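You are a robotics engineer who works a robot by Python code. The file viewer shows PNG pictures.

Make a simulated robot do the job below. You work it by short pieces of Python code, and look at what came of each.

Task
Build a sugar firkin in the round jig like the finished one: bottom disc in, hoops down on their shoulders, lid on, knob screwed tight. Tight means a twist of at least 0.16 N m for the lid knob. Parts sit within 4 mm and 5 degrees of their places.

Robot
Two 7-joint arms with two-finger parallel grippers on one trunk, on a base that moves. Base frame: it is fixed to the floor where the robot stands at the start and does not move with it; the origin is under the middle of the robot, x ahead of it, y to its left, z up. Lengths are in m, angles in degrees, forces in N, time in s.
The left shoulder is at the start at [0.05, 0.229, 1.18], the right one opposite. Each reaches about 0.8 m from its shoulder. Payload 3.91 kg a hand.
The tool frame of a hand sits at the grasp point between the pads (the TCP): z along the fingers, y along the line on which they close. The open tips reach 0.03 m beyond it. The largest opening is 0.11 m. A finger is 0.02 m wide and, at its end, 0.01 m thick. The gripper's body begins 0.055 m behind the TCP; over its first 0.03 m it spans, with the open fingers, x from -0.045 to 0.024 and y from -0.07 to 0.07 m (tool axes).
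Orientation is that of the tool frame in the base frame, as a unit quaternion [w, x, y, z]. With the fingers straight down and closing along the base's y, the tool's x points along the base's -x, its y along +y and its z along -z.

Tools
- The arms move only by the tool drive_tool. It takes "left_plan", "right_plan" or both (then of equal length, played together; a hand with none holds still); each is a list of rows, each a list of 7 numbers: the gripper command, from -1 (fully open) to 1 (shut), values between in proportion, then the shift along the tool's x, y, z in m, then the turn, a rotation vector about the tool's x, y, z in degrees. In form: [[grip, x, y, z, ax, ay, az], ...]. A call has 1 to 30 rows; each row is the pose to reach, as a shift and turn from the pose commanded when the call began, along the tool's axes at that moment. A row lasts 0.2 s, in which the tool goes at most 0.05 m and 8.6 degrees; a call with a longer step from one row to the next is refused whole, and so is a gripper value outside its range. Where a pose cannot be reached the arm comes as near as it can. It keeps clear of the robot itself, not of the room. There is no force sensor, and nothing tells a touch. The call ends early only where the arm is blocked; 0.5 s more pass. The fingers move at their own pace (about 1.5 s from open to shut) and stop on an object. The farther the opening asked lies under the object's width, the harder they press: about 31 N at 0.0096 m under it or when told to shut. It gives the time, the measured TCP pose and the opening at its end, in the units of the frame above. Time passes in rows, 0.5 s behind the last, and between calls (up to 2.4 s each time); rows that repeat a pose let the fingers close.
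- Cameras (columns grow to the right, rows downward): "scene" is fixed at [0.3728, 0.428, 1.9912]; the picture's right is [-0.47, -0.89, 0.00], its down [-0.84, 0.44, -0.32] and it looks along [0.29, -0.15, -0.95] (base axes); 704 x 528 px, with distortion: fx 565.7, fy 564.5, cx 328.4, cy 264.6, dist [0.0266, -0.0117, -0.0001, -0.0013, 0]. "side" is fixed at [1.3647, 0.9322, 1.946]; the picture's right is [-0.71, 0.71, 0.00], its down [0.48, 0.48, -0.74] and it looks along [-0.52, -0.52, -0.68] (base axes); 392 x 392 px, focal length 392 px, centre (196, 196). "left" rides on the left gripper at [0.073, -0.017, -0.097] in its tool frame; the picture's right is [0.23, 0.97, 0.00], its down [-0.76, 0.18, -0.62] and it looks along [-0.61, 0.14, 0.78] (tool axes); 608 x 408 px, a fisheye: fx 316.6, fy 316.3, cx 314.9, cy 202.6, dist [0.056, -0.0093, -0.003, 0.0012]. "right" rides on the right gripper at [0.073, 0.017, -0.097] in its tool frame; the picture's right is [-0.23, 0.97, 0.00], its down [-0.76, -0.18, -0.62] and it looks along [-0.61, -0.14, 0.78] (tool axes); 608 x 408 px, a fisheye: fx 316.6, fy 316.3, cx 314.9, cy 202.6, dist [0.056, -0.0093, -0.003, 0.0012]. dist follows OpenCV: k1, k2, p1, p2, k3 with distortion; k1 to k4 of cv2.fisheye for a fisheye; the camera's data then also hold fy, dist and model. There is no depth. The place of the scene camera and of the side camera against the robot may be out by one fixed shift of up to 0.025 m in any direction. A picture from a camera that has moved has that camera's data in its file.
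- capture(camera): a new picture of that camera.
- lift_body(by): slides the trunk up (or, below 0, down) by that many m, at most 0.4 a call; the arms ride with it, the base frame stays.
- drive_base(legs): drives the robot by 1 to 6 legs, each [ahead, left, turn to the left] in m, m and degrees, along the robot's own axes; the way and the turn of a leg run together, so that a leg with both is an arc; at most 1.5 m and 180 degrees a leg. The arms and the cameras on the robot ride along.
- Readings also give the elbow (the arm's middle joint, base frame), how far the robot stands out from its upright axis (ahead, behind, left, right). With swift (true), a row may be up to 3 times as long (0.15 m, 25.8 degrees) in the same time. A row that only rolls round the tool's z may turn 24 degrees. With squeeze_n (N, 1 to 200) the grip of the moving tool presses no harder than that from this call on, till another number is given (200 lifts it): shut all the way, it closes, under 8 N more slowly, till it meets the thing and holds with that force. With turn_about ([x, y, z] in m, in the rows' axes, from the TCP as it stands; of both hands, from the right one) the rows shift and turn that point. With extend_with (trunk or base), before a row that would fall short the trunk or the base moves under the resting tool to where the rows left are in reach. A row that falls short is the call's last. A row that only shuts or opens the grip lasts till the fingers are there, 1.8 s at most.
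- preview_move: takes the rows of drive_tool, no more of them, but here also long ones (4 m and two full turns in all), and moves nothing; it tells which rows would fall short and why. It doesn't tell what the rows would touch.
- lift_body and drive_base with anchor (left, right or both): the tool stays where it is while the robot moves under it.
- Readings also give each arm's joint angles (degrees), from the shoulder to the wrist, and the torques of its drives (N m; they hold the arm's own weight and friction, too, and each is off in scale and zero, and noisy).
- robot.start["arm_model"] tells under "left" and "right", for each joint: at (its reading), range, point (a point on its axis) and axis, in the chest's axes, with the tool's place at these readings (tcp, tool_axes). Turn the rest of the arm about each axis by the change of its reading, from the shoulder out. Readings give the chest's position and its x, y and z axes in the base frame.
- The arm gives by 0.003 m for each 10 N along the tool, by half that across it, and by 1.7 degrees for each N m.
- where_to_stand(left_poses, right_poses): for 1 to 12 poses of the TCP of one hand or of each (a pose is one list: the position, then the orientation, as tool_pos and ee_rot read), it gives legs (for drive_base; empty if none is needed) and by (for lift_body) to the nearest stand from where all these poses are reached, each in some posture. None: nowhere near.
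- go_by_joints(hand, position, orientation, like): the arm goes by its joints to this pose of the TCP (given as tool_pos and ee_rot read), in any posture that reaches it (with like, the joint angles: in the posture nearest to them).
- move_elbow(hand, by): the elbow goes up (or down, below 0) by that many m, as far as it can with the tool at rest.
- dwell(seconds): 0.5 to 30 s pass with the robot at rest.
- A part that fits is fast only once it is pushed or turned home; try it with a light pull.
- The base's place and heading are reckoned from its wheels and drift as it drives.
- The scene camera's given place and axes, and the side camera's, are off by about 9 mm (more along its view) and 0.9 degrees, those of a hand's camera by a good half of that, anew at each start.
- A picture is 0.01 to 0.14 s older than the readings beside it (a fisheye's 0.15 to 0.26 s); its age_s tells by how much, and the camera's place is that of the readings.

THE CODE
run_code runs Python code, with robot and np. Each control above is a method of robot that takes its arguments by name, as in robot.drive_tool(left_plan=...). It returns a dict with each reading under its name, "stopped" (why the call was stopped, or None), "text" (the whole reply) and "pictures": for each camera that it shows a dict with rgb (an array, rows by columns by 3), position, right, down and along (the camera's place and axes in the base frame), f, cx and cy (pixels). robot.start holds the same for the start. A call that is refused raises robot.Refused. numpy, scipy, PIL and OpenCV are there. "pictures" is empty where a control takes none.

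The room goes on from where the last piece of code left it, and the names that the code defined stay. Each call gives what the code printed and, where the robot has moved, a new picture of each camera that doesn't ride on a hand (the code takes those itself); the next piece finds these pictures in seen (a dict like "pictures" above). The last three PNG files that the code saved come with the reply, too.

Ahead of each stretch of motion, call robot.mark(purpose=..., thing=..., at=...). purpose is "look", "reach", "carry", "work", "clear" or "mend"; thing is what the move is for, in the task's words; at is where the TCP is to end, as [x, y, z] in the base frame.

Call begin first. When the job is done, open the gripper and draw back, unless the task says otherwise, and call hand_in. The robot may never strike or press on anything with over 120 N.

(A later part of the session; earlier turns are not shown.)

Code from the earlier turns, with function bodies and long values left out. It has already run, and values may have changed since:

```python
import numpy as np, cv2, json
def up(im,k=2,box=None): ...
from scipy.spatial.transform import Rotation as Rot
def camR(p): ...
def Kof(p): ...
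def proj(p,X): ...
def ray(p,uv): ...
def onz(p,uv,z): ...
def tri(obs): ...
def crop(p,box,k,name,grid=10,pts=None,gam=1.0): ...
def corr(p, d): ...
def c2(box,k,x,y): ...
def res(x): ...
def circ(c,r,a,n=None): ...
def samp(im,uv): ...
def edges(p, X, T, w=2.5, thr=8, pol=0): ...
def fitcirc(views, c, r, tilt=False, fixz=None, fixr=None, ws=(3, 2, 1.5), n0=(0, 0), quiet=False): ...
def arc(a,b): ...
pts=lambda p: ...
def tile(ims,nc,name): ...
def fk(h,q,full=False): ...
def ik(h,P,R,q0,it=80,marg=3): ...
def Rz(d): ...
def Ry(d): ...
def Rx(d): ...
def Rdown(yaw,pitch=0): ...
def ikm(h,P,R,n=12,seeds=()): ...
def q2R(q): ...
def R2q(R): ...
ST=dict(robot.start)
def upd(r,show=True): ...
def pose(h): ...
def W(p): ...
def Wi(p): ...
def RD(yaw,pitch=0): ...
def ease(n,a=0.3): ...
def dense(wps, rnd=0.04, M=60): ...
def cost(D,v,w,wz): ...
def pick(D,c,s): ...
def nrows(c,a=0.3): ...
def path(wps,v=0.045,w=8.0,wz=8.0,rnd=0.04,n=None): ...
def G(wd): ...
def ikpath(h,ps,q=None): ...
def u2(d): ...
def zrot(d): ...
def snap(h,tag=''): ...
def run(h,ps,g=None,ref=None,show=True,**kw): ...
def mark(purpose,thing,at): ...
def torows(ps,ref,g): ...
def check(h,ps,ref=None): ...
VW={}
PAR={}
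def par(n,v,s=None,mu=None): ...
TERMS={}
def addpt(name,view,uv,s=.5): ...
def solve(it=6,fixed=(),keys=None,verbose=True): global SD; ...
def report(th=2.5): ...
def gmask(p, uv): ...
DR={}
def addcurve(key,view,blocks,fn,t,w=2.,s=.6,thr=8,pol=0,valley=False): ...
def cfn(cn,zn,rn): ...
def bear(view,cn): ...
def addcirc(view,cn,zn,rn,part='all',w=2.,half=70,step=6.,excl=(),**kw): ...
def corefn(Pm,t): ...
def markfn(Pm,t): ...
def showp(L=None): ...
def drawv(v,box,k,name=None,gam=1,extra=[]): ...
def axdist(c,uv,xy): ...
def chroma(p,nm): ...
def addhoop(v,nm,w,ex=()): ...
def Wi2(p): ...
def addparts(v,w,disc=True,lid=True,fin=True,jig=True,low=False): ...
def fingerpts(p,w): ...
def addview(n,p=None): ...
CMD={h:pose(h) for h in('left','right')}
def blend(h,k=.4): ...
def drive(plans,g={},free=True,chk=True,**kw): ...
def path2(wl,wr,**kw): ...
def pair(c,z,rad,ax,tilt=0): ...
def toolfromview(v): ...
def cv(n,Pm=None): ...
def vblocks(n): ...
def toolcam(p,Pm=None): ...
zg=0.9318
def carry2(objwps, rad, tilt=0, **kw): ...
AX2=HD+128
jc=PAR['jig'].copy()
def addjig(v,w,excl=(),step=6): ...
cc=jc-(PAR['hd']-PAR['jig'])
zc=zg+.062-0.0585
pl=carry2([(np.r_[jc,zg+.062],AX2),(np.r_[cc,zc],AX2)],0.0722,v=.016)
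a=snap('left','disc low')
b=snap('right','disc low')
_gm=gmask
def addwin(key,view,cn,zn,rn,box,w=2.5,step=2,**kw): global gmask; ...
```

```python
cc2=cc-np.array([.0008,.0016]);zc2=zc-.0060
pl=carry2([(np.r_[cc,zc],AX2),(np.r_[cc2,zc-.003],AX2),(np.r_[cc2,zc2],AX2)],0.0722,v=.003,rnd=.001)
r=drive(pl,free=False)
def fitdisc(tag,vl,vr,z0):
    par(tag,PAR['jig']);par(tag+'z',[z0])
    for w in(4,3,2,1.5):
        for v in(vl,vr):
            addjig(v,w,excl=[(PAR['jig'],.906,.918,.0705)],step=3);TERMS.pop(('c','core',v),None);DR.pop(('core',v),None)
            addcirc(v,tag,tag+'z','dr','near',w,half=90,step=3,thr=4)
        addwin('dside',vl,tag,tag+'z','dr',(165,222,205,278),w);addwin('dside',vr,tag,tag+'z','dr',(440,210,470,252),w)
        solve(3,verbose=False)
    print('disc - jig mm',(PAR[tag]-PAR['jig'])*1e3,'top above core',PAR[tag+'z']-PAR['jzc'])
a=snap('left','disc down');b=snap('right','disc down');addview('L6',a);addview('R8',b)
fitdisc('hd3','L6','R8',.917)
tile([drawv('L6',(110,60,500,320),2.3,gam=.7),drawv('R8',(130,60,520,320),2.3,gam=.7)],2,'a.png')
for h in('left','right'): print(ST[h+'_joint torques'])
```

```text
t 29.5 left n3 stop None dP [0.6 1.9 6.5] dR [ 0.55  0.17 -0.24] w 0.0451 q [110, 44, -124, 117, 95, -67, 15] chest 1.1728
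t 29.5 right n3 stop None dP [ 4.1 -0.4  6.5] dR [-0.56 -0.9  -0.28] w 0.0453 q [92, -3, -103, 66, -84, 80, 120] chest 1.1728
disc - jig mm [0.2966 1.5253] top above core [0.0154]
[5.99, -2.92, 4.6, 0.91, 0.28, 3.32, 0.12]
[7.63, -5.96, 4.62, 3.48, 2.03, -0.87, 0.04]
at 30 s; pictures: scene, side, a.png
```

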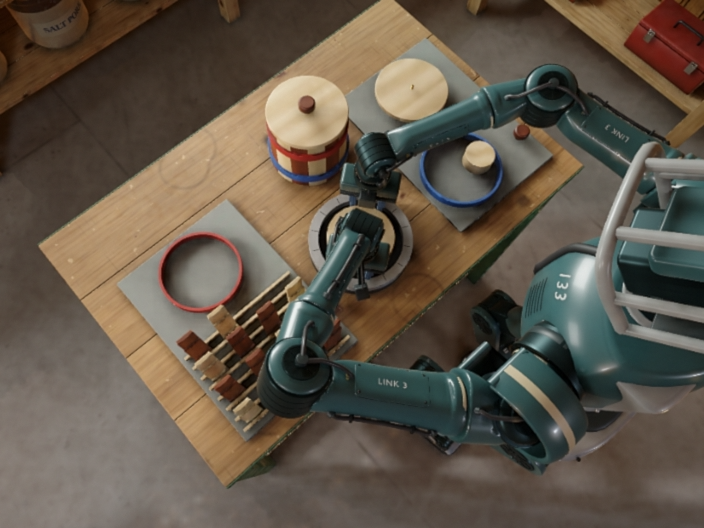

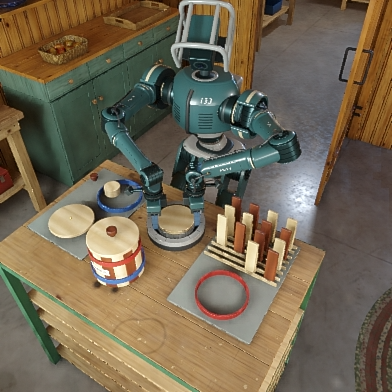

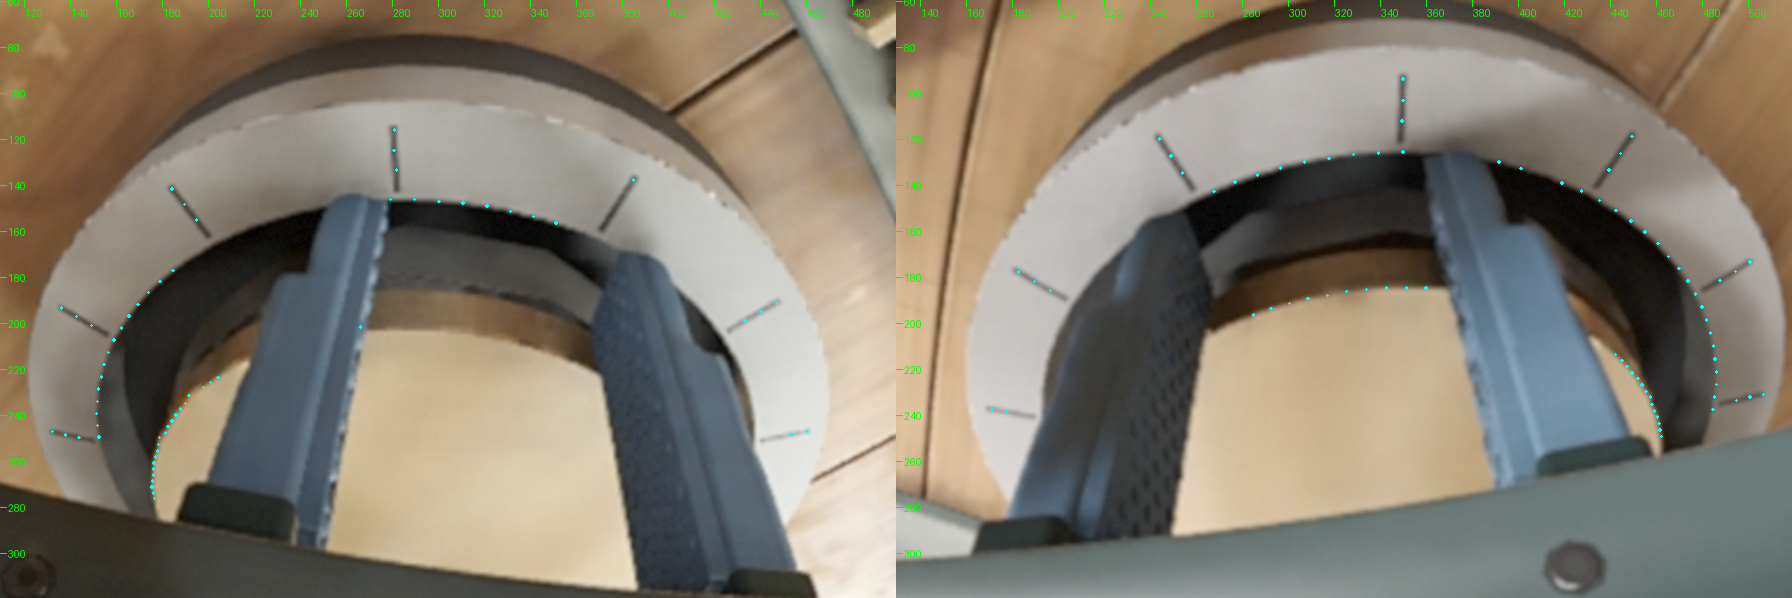

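```python
for k in list(TERMS):
    if k[0]=='c' and k[2] in('L6','R8'): del TERMS[k]
zc3=zc+.0008
mark('carry','bottom disc',pair(cc2,zc3,.0722,AX2)[1][0])
pl=carry2([(np.r_[cc2,zc2],AX2),(np.r_[cc2,zc3],AX2)],0.0722,v=.004)
r=drive(pl,free=False)
a=snap('left','disc down');b=snap('right','disc down');addview('L6',a);addview('R8',b)
fitdisc('hd3','L6','R8',.922)
tile([drawv('L6',(110,60,500,320),2.3,gam=.7),drawv('R8',(130,60,520,320),2.3,gam=.7)],2,'a.png')
for h in('left','right'): print(ST[h+'_joint torques'])
```

```text
t 30.3 left n2 stop None dP [-0.1  1.1 -0.5] dR [ 0.55  0.54 -0.14] w 0.0448 q [111, 44, -124, 117, 95, -67, 16] chest 1.1719
t 30.3 right n2 stop None dP [ 0.8 -2.2 -0.7] dR [-0.66 -0.86 -0.24] w 0.0453 q [92, -3, -103, 66, -84, 80, 121] chest 1.1719
disc - jig mm [-0.1196  0.7507] top above core [0.0159]
[10.68, -0.95, 6.21, -0.69, -0.77, 2.53, 0.08]
[13.38, -3.85, 7.97, 2.46, 1.6, -1.13, 0.01]
at 30 s; pictures: scene, side, a.png
```

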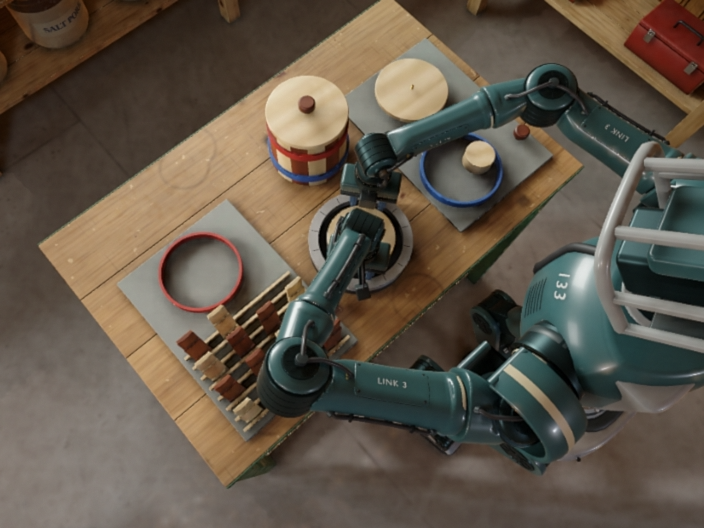

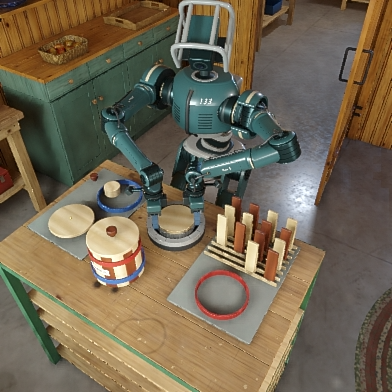

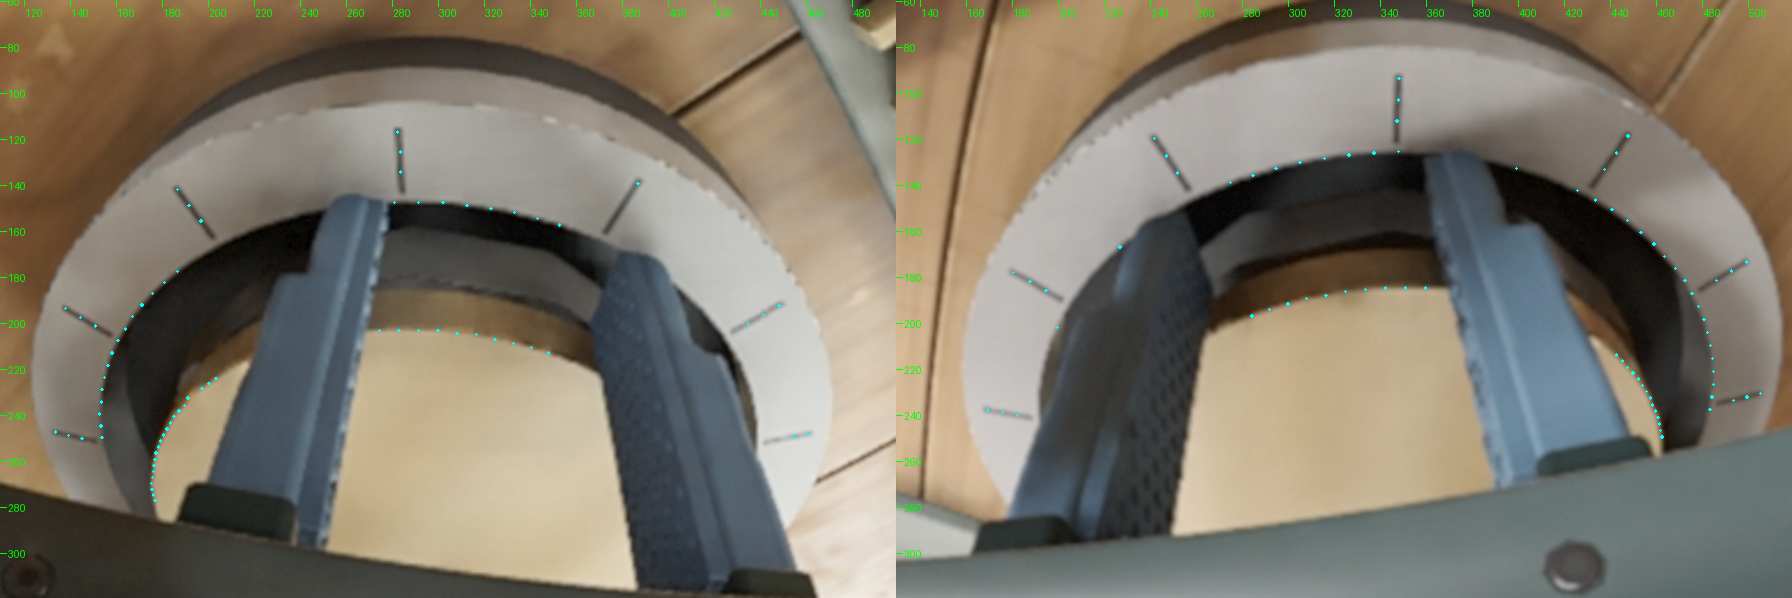

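```python
cc3=cc2+np.array([.0001,-.0006]);z4=zc3+.0006
rads=[.0726,.0734,.0742,.0750,.0758,.0772,.079]
pl={'left':[pair(cc3,z4,x,AX2)[0] for x in rads],'right':[pair(cc3,z4,x,AX2)[1] for x in rads]}
mark('clear','bottom disc',pl['right'][-1][0])
r=drive(pl,free=True)
a=snap('left','disc free');b=snap('right','disc free');addview('L7',a);addview('R9',b)
def fitdisc(tag,vl,vr,z0):
    par(tag,PAR['jig']);par(tag+'z',[z0])
    for w in(4,3,2,1.5):
        for v in(vl,vr):
            addjig(v,w,excl=[(PAR['jig'],.906,.918,.0705)],step=3);TERMS.pop(('c','core',v),None);DR.pop(('core',v),None)
            addcirc(v,tag,tag+'z','dr','near',w,half=90,step=3,thr=4)
        addwin('dside',vl,tag,tag+'z','dr',(165,222,207,278),w);addwin('dside',vr,tag,tag+'z','dr',(438,210,470,252),w)
        solve(3,verbose=False)
    print('disc - jig mm',(PAR[tag]-PAR['jig'])*1e3,'top above core',PAR[tag+'z']-PAR['jzc'])
fitdisc('hd4','L7','R9',.917)
drawv('L7',(110,60,500,320),4,'a.png',gam=.7);drawv('R9',(130,60,520,320),4,'b.png',gam=.7)
```

```text
t 31.9 left n7 stop None dP [ 1.  -0.7  0.7] dR [ 0.22 -0.08 -0.24] w 0.0447 q [111, 45, -124, 118, 94, -67, 16] chest 1.1723
t 31.9 right n7 stop None dP [-3.1  1.9 -0.1] dR [-0.08 -0.22 -0.03] w 0.0448 q [92, -2, -102, 67, -84, 80, 120] chest 1.1723
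disc - jig mm [-1.2519  0.5302] top above core [0.0127]
at 32 s; pictures: scene, side, a.png, b.png
```

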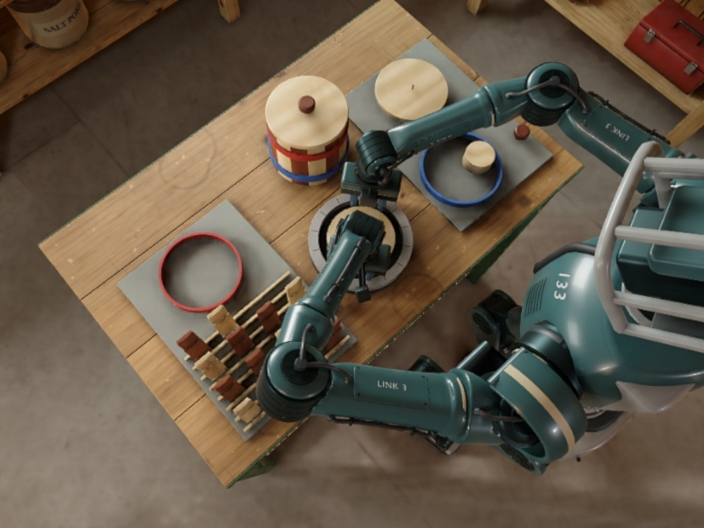

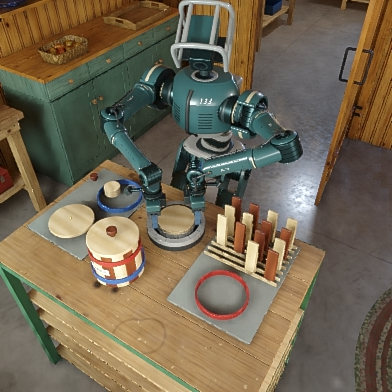

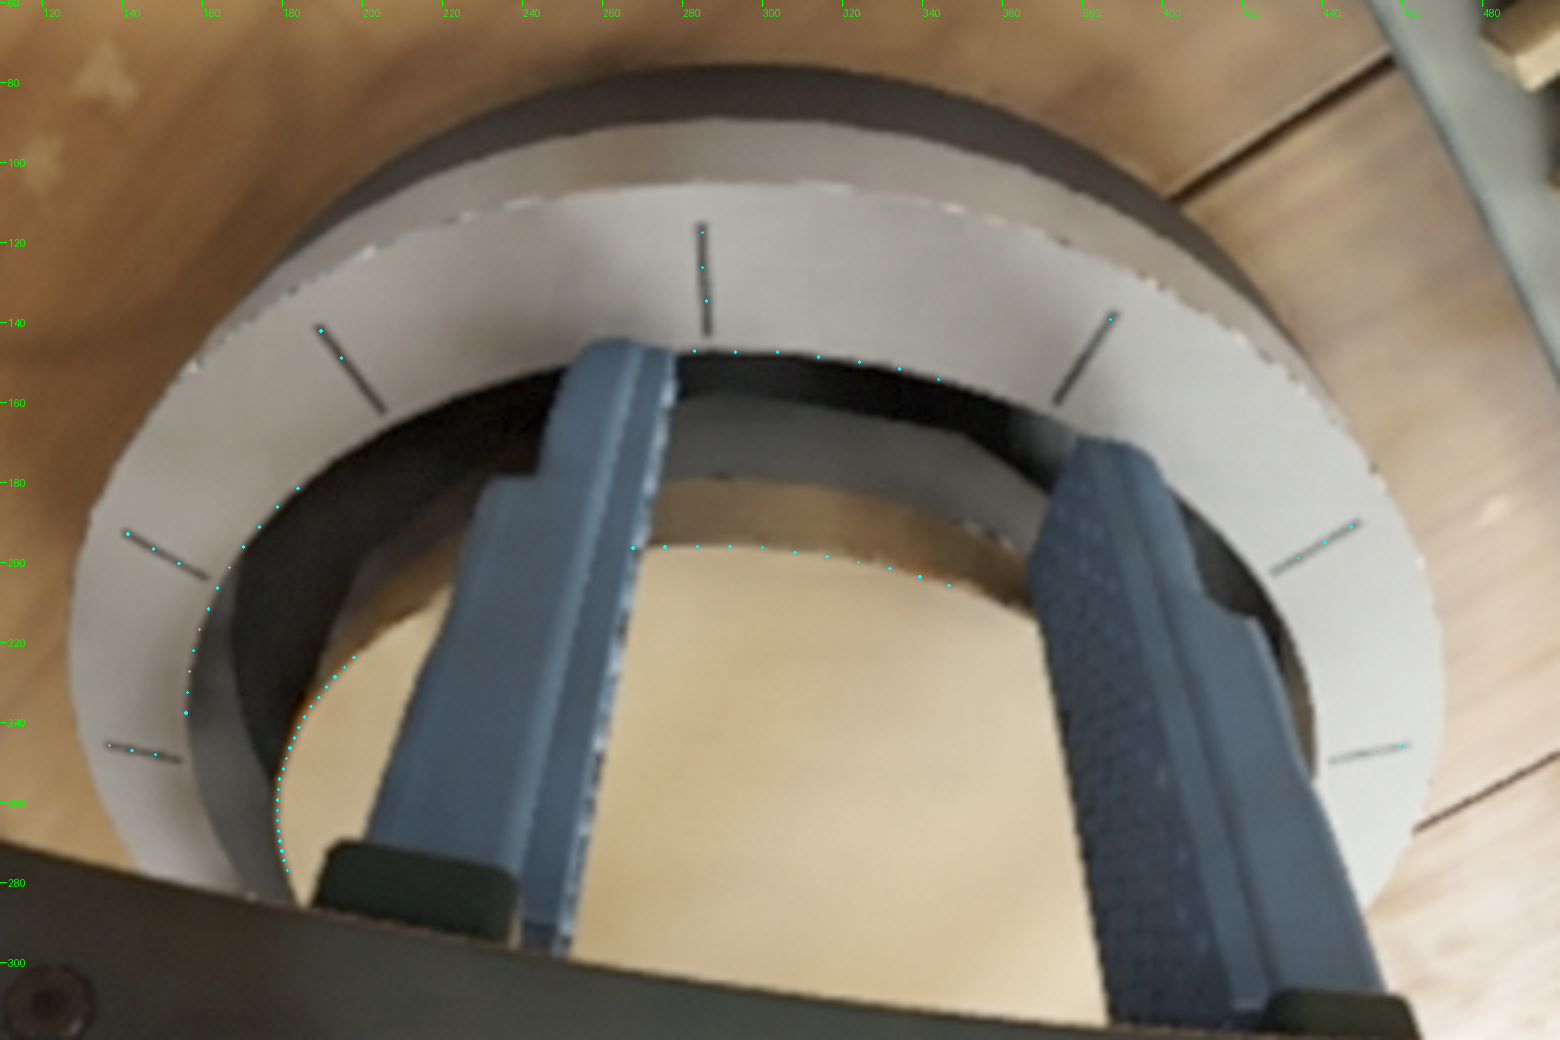

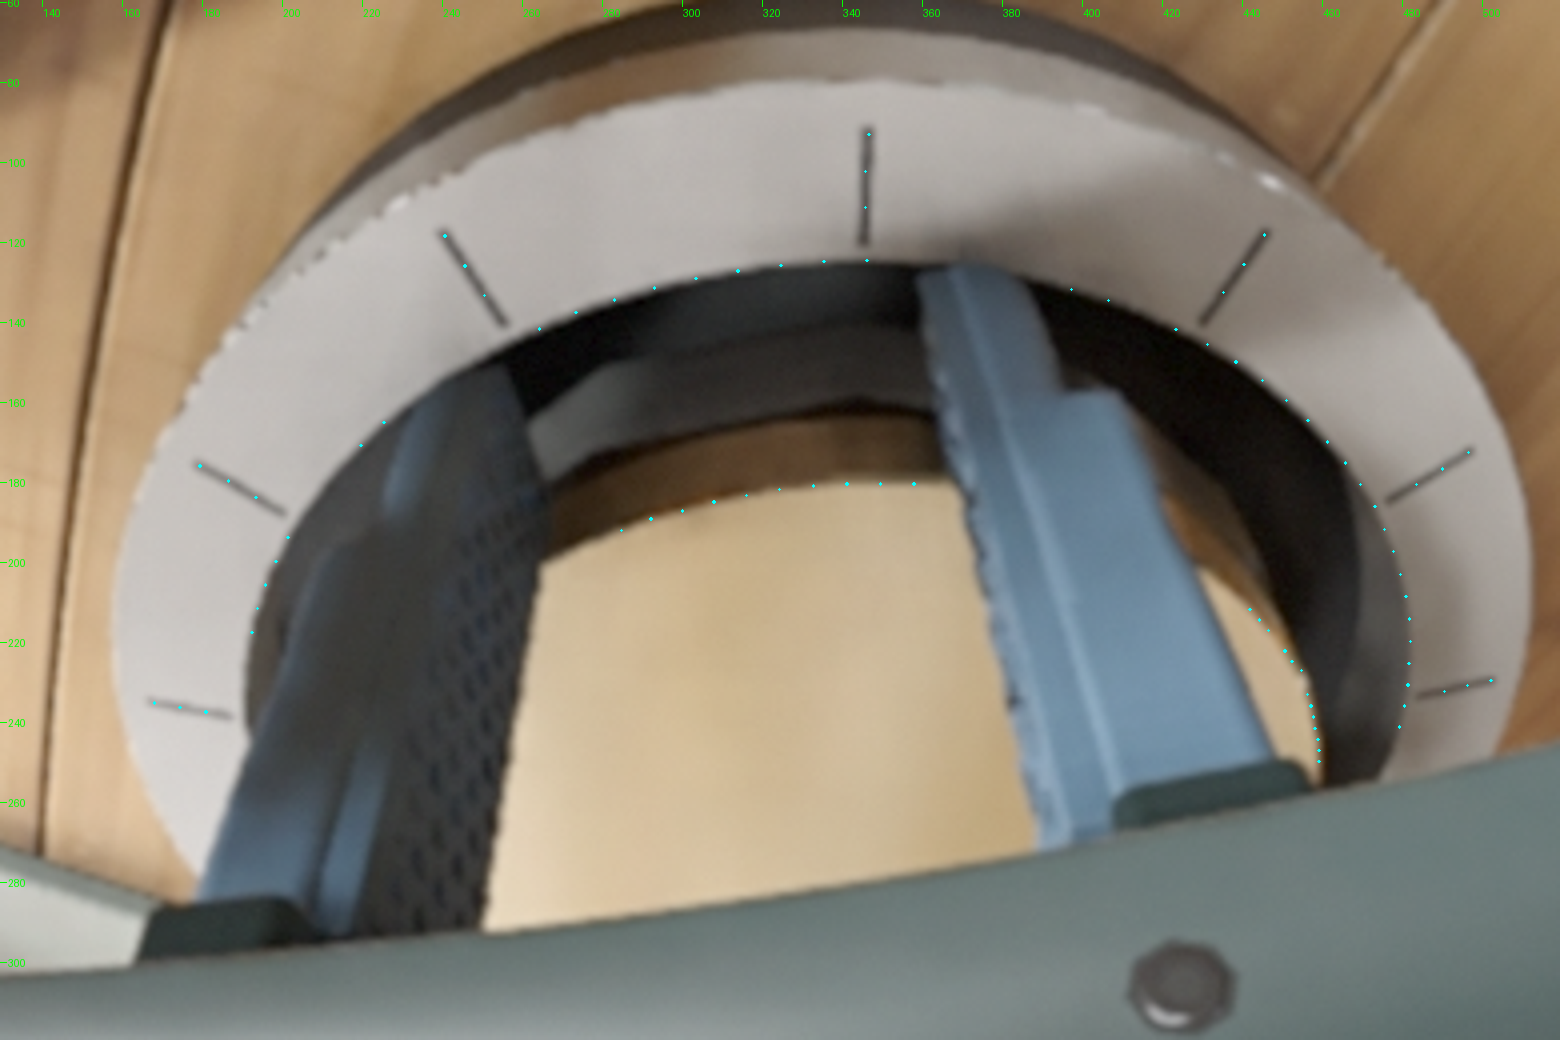

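```python
def intool(v,xy,z):
    P,R=toolfromview(v);return R.T@(np.r_[xy,z]-P)
print('held',intool('L6',PAR['hd3'],PAR['hd3z']-.006),'now',intool('L7',PAR['hd4'],PAR['hd4z']-.006),'jig',intool('L7',PAR['jig'],PAR['hd4z']-.006))
print('right held',intool('R8',PAR['hd3'],PAR['hd3z']-.006),'now',intool('R9',PAR['hd4'],PAR['hd4z']-.006))
d=intool('L7',PAR['jig'],PAR['hd4z']-.006)-intool('L6',PAR['hd3'],PAR['hd3z']-.006);d[2]=0
d[0]+=.0002
P,R=CMD['left'];tgt=P+R@d;print(d)
mark('work','bottom disc',tgt)
r=drive({'left':[(P+(tgt-P)*s,R) for s in(.35,.65,.9,1)]})
a=snap('left','disc nudged');b=snap('right','disc nudged');addview('L8',a);addview('R10',b)
fitdisc('hd5','L8','R10',.9175)
```

```text
held [-0.0756  0.0001  0.0189] now [-0.0759  0.0003  0.0251] jig [-0.0772  0.0006  0.0251]
right held [-0.0748 -0.      0.019 ] now [-0.0753 -0.0004  0.0239]
[-0.0014  0.0005  0.    ]
t 32.8 left n4 stop None dP [1.7 0.5 0.8] dR [ 0.13 -0.05 -0.15] w 0.0447 q [111, 45, -124, 118, 95, -67, 16] chest 1.1723
disc - jig mm [-1.079   0.4218] top above core [0.0126]
at 33 s; pictures: scene, side
```

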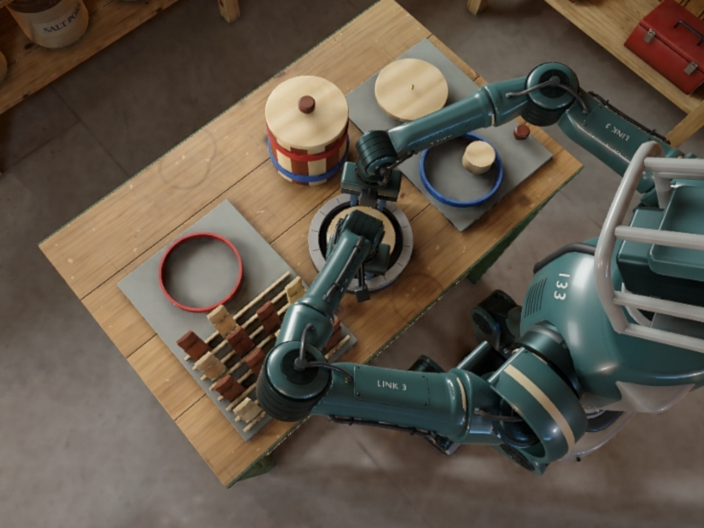

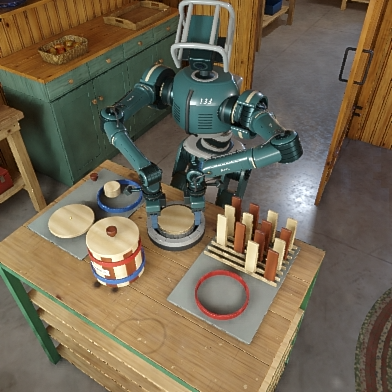

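```python
print('left',intool('L8',PAR['hd5'],PAR['hd5z']-.006),'jig',intool('L8',PAR['jig'],PAR['hd5z']-.006),'right',intool('R10',PAR['hd5'],PAR['hd5z']-.006))
for h,v in(('left','L8'),('right','R10')):
    P,R=toolfromview(v);print(h,'read-cmd',((pose(h)[0]-CMD[h][0])*1e3).round(1),'fit-cmd',((P-CMD[h][0])*1e3).round(1),np.degrees(Rot.from_matrix(R@CMD[h][1].T).as_rotvec()).round(2),ST[h+'_joint torques'])
for v in('L4','L5','L6','L7','L8','R6','R7','R8','R9','R10'):
    P,R=toolfromview(v);print(v,P,VW[v]['tcp'],(PAR['v_'+v]*1e3).round(1))
```

```text
left [-0.0769 -0.0008  0.0254] jig [-0.078  -0.0005  0.0254] right [-0.0769 -0.0001  0.0243]
left read-cmd [1.  0.3 0.5] fit-cmd [ 0.5  0.1 -0.7] [0.03 0.1  0.18] [8.8, -1.0, 4.51, 0.5, -0.06, 0.21, 0.03]
right read-cmd [-1.6  1.  -0.2] fit-cmd [ 0.2  0.8 -0.8] [-0.04 -0.29  0.03] [14.84, 0.62, 5.62, -0.29, 0.06, 0.08, -0.07]
L4 [0.6546 0.2064 0.9926] [0.6548 0.2078 0.9932] [-0.5 -0.4  0.7 -0.1 -0.1 -0.2]
L5 [0.6527 0.2082 0.9352] [0.6529 0.2078 0.9359] [ 0.9 -0.1 -0.1  0.5  0.4  0.2]
L6 [0.6517 0.2077 0.9345] [0.6521 0.207  0.9356] [ 0.3 -0.6  0.4 -0.3  0.9 -0.8]
L7 [0.65   0.2077 0.9366] [0.648  0.2088 0.9374] [-0.7  0.6  1.4 -0.3  0.7  0.4]
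L8 [0.65   0.209  0.9366] [0.6505 0.2092 0.9378] [-0.3 -0.8 -0.1  0.1  0.8  0.5]
R6 [0.7713 0.1131 0.9931] [0.7719 0.1133 0.9928] [ 0.   0.5 -0.2 -0.6  0.8  0.2]
R7 [0.7698 0.1153 0.9362] [0.7697 0.1161 0.9358] [ 0.2  0.4 -0.6 -0.9  0.6  1.2]
R8 [0.7686 0.1145 0.9348] [0.7662 0.114  0.9354] [-0.9 -0.9 -0.   0.6 -0.4 -0.1]
R9 [0.7682 0.1139 0.9358] [0.7677 0.1133 0.9366] [-0.3  0.2  1.4 -0.2  0.1 -1. ]
R10 [0.7698 0.1129 0.9358] [0.768  0.1131 0.9365] [-0.8 -0.8  0.3  0.3 -0.8 -0.5]
at 33 s; pictures: none, as the robot has not moved
```

```python
a=snap('left','disc settled');addview('L9',a)
for w in(3,2): addjig('L9',w,excl=[(PAR['jig'],.906,.918,.0705)],step=3);TERMS.pop(('c','core','L9'),None);addcirc('L9','hd5','hd5z','dr','near',w,half=90,step=3,thr=4);solve(3,verbose=False)
d=intool('L9',PAR['jig'],PAR['hd5z']-.006)-intool('L6',PAR['hd3'],PAR['hd3z']-.006);d[2]=0;print(d)
d[0]+=.0002
P,R=CMD['left'];tgt=P+R@d
if abs(d[0])<.0045:
    r=drive({'left':[(P+(tgt-P)*s,R) for s in(.35,.65,.9,1)]})
    a=snap('left','disc nudged');b=snap('right','disc nudged');addview('L10',a);addview('R11',b)
    fitdisc('hd6','L10','R11',.9175)
```

```text
[-0.0025 -0.0005  0.    ]
t 33.7 left n4 stop None dP [ 1.  -0.3  0.9] dR [ 0.08 -0.03 -0.09] w 0.0447 q [111, 44, -124, 118, 95, -67, 16] chest 1.1723
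disc - jig mm [-0.9436  0.1034] top above core [0.0127]
at 34 s; pictures: scene, side
```

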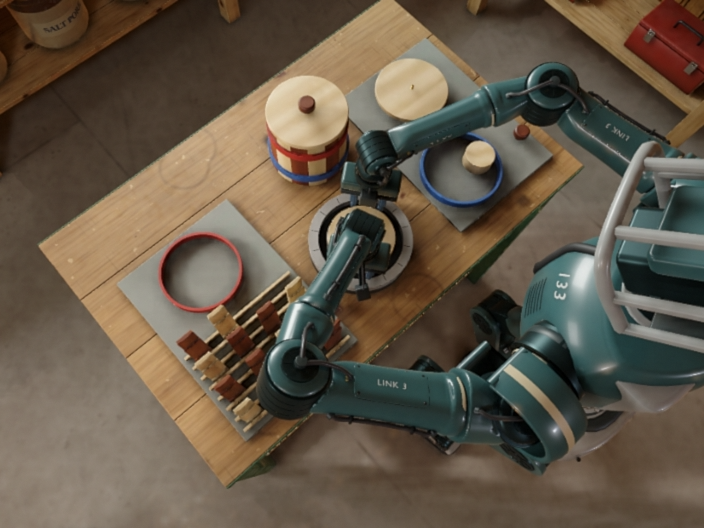

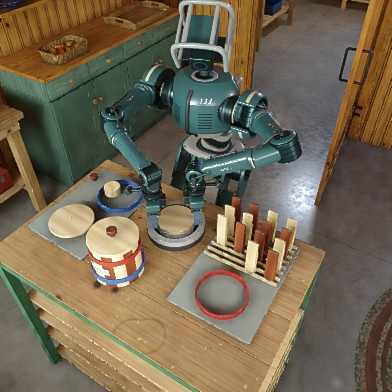

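```python
a=snap('left','disc nudged');b=snap('right','disc nudged');addview('L11',a);addview('R12',b)
fitdisc('hd7','L11','R12',.9175)
print('left',intool('L11',PAR['hd7'],PAR['hd7z']-.006),'right',intool('R12',PAR['hd7'],PAR['hd7z']-.006))
r=robot.capture(camera='left');print(r['text'],r['pictures']['left']['age_s'],r['pictures']['left']['position'],a['position'])
drawv('L11',(110,60,500,320),4,'a.png',gam=.7);drawv('R12',(130,60,520,320),4,'b.png',gam=.7)
```

```text
disc - jig mm [-0.969   0.0764] top above core [0.0127]
left [-0.0752 -0.0001  0.0257] right [-0.0765  0.      0.0248]
taken 0.227 [0.5845 0.2398 1.0334] [0.5845 0.2398 1.0334]
at 34 s; pictures: a.png, b.png
```

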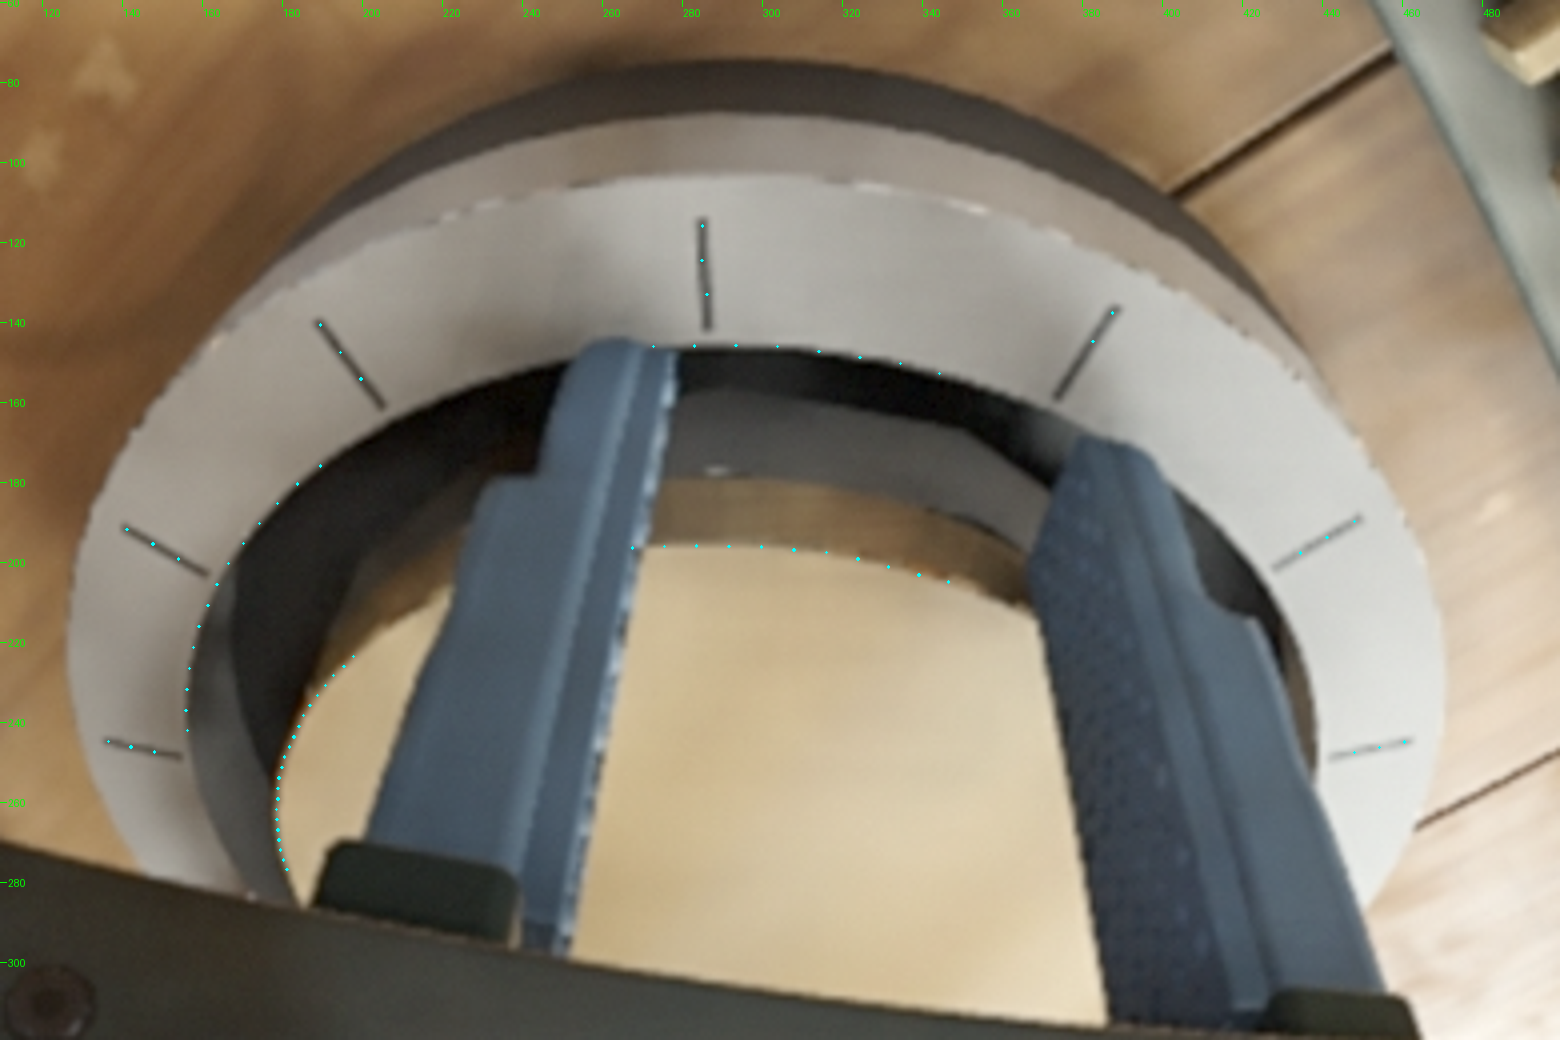

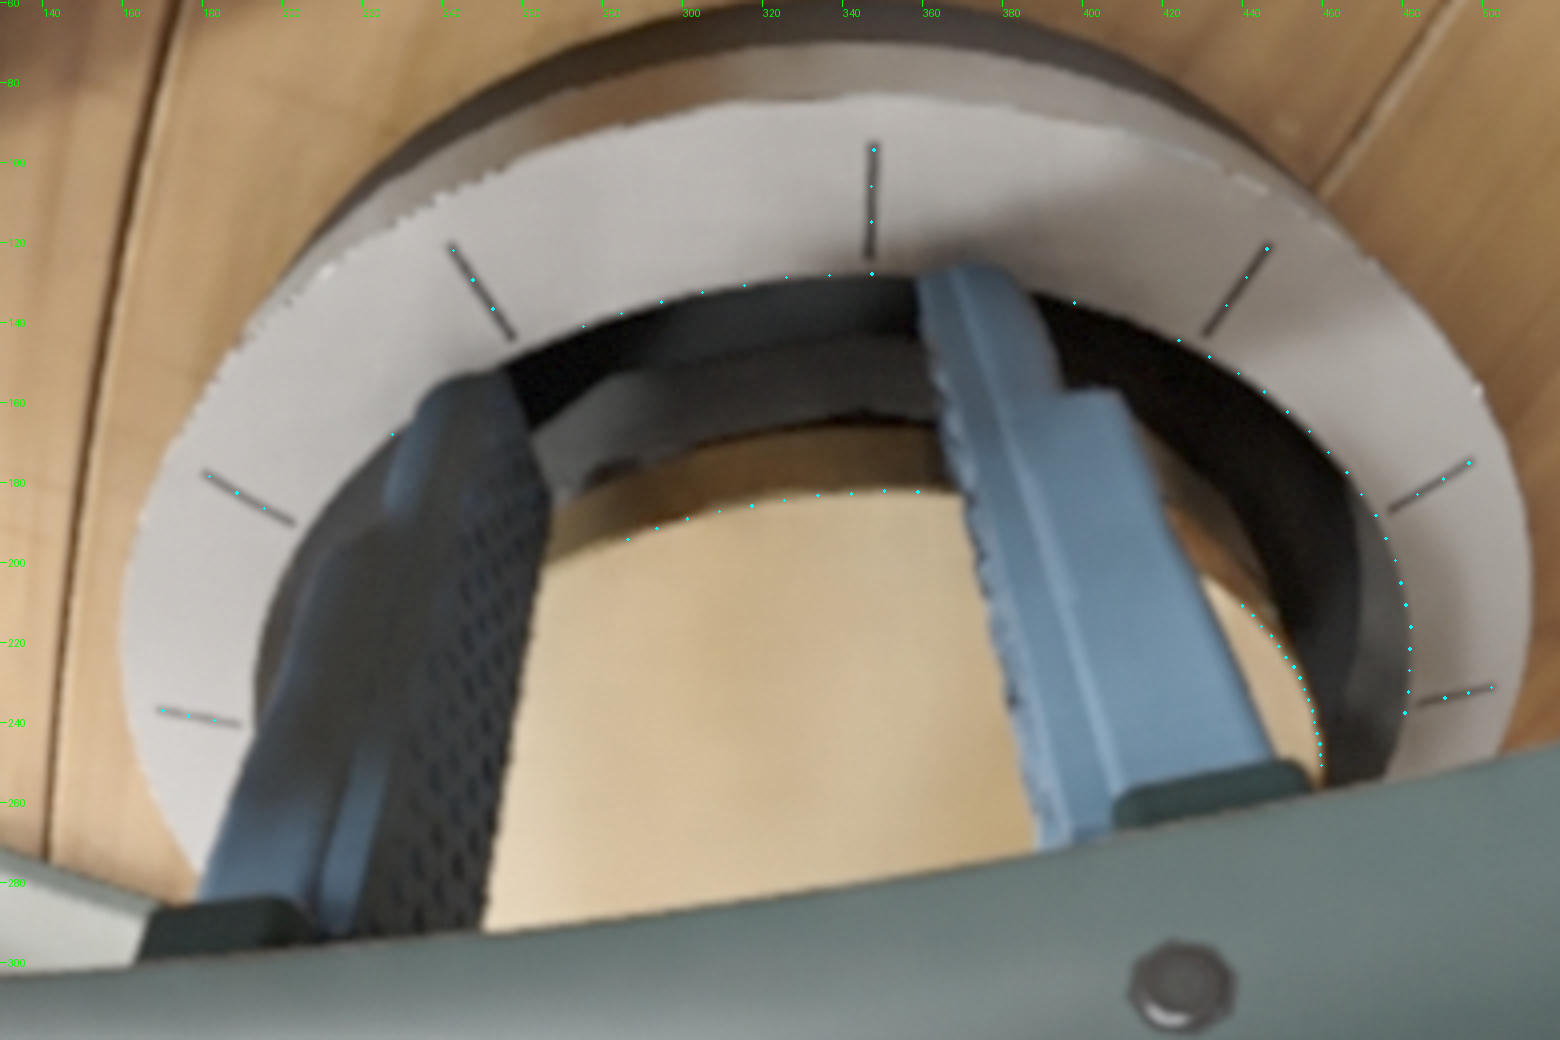

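```python
Pl_,Rl_=CMD['left'];Pr_,Rr_=CMD['right']
mark('clear','bottom disc',Pl_+0.007*u2(AX2)+[0,0,.09])
pl=path2([CMD['left'],(Pl_+0.007*u2(AX2)+[0,0,.008],Rl_)],[CMD['right'],(Pr_-0.007*u2(AX2)+[0,0,.008],Rr_)],v=.006)
r=drive(pl)
z0=ST['chest position'][2]
r=upd(robot.lift_body(by=0.08))
print(ST['chest position'])
for h in CMD: CMD[h]=(CMD[h][0]+[0,0,.08],CMD[h][1]);print(h,((pose(h)[0]-CMD[h][0])*1e3).round(1));blend(h,.5)
a=snap('left','up');b=snap('right','up')
up(a['rgb'],2).save('a.png');up(b['rgb'],2).save('b.png');crop(VW['L4'],(420,0,608,170),8,'c.png')
```

```text
t 34.6 left n2 stop None dP [ 1.1 -1.3  0.2] dR [ 0.01 -0.12 -0.05] w 0.0444 q [112, 46, -124, 119, 95, -68, 15] chest 1.1722
t 34.6 right n2 stop None dP [-1.3  1.6  0.3] dR [-0.05 -0.13 -0.02] w 0.0448 q [93, -1, -102, 67, -83, 80, 119] chest 1.1722
t 36.1 stopped None
  left [0.648, 0.2111, 1.025] [0.0, 0.331, 0.944, 0.002] w 0.0444 [111.4, 46.0, -123.7, 118.7, 94.8, -67.6, 15.4]
  right [0.7748, 0.1086, 1.0226] [0.0, 0.944, -0.329, 0.002] w 0.0448 [92.8, -1.6, -102.6, 66.6, -82.6, 79.6, 119.0]
[0.3109, -0.0673, 1.2545]
left [ 1.7  0.3 -0.8]
right [ 0.2  0.2 -2.2]
at 36 s; pictures: scene, side, a.png, b.png, c.png
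```

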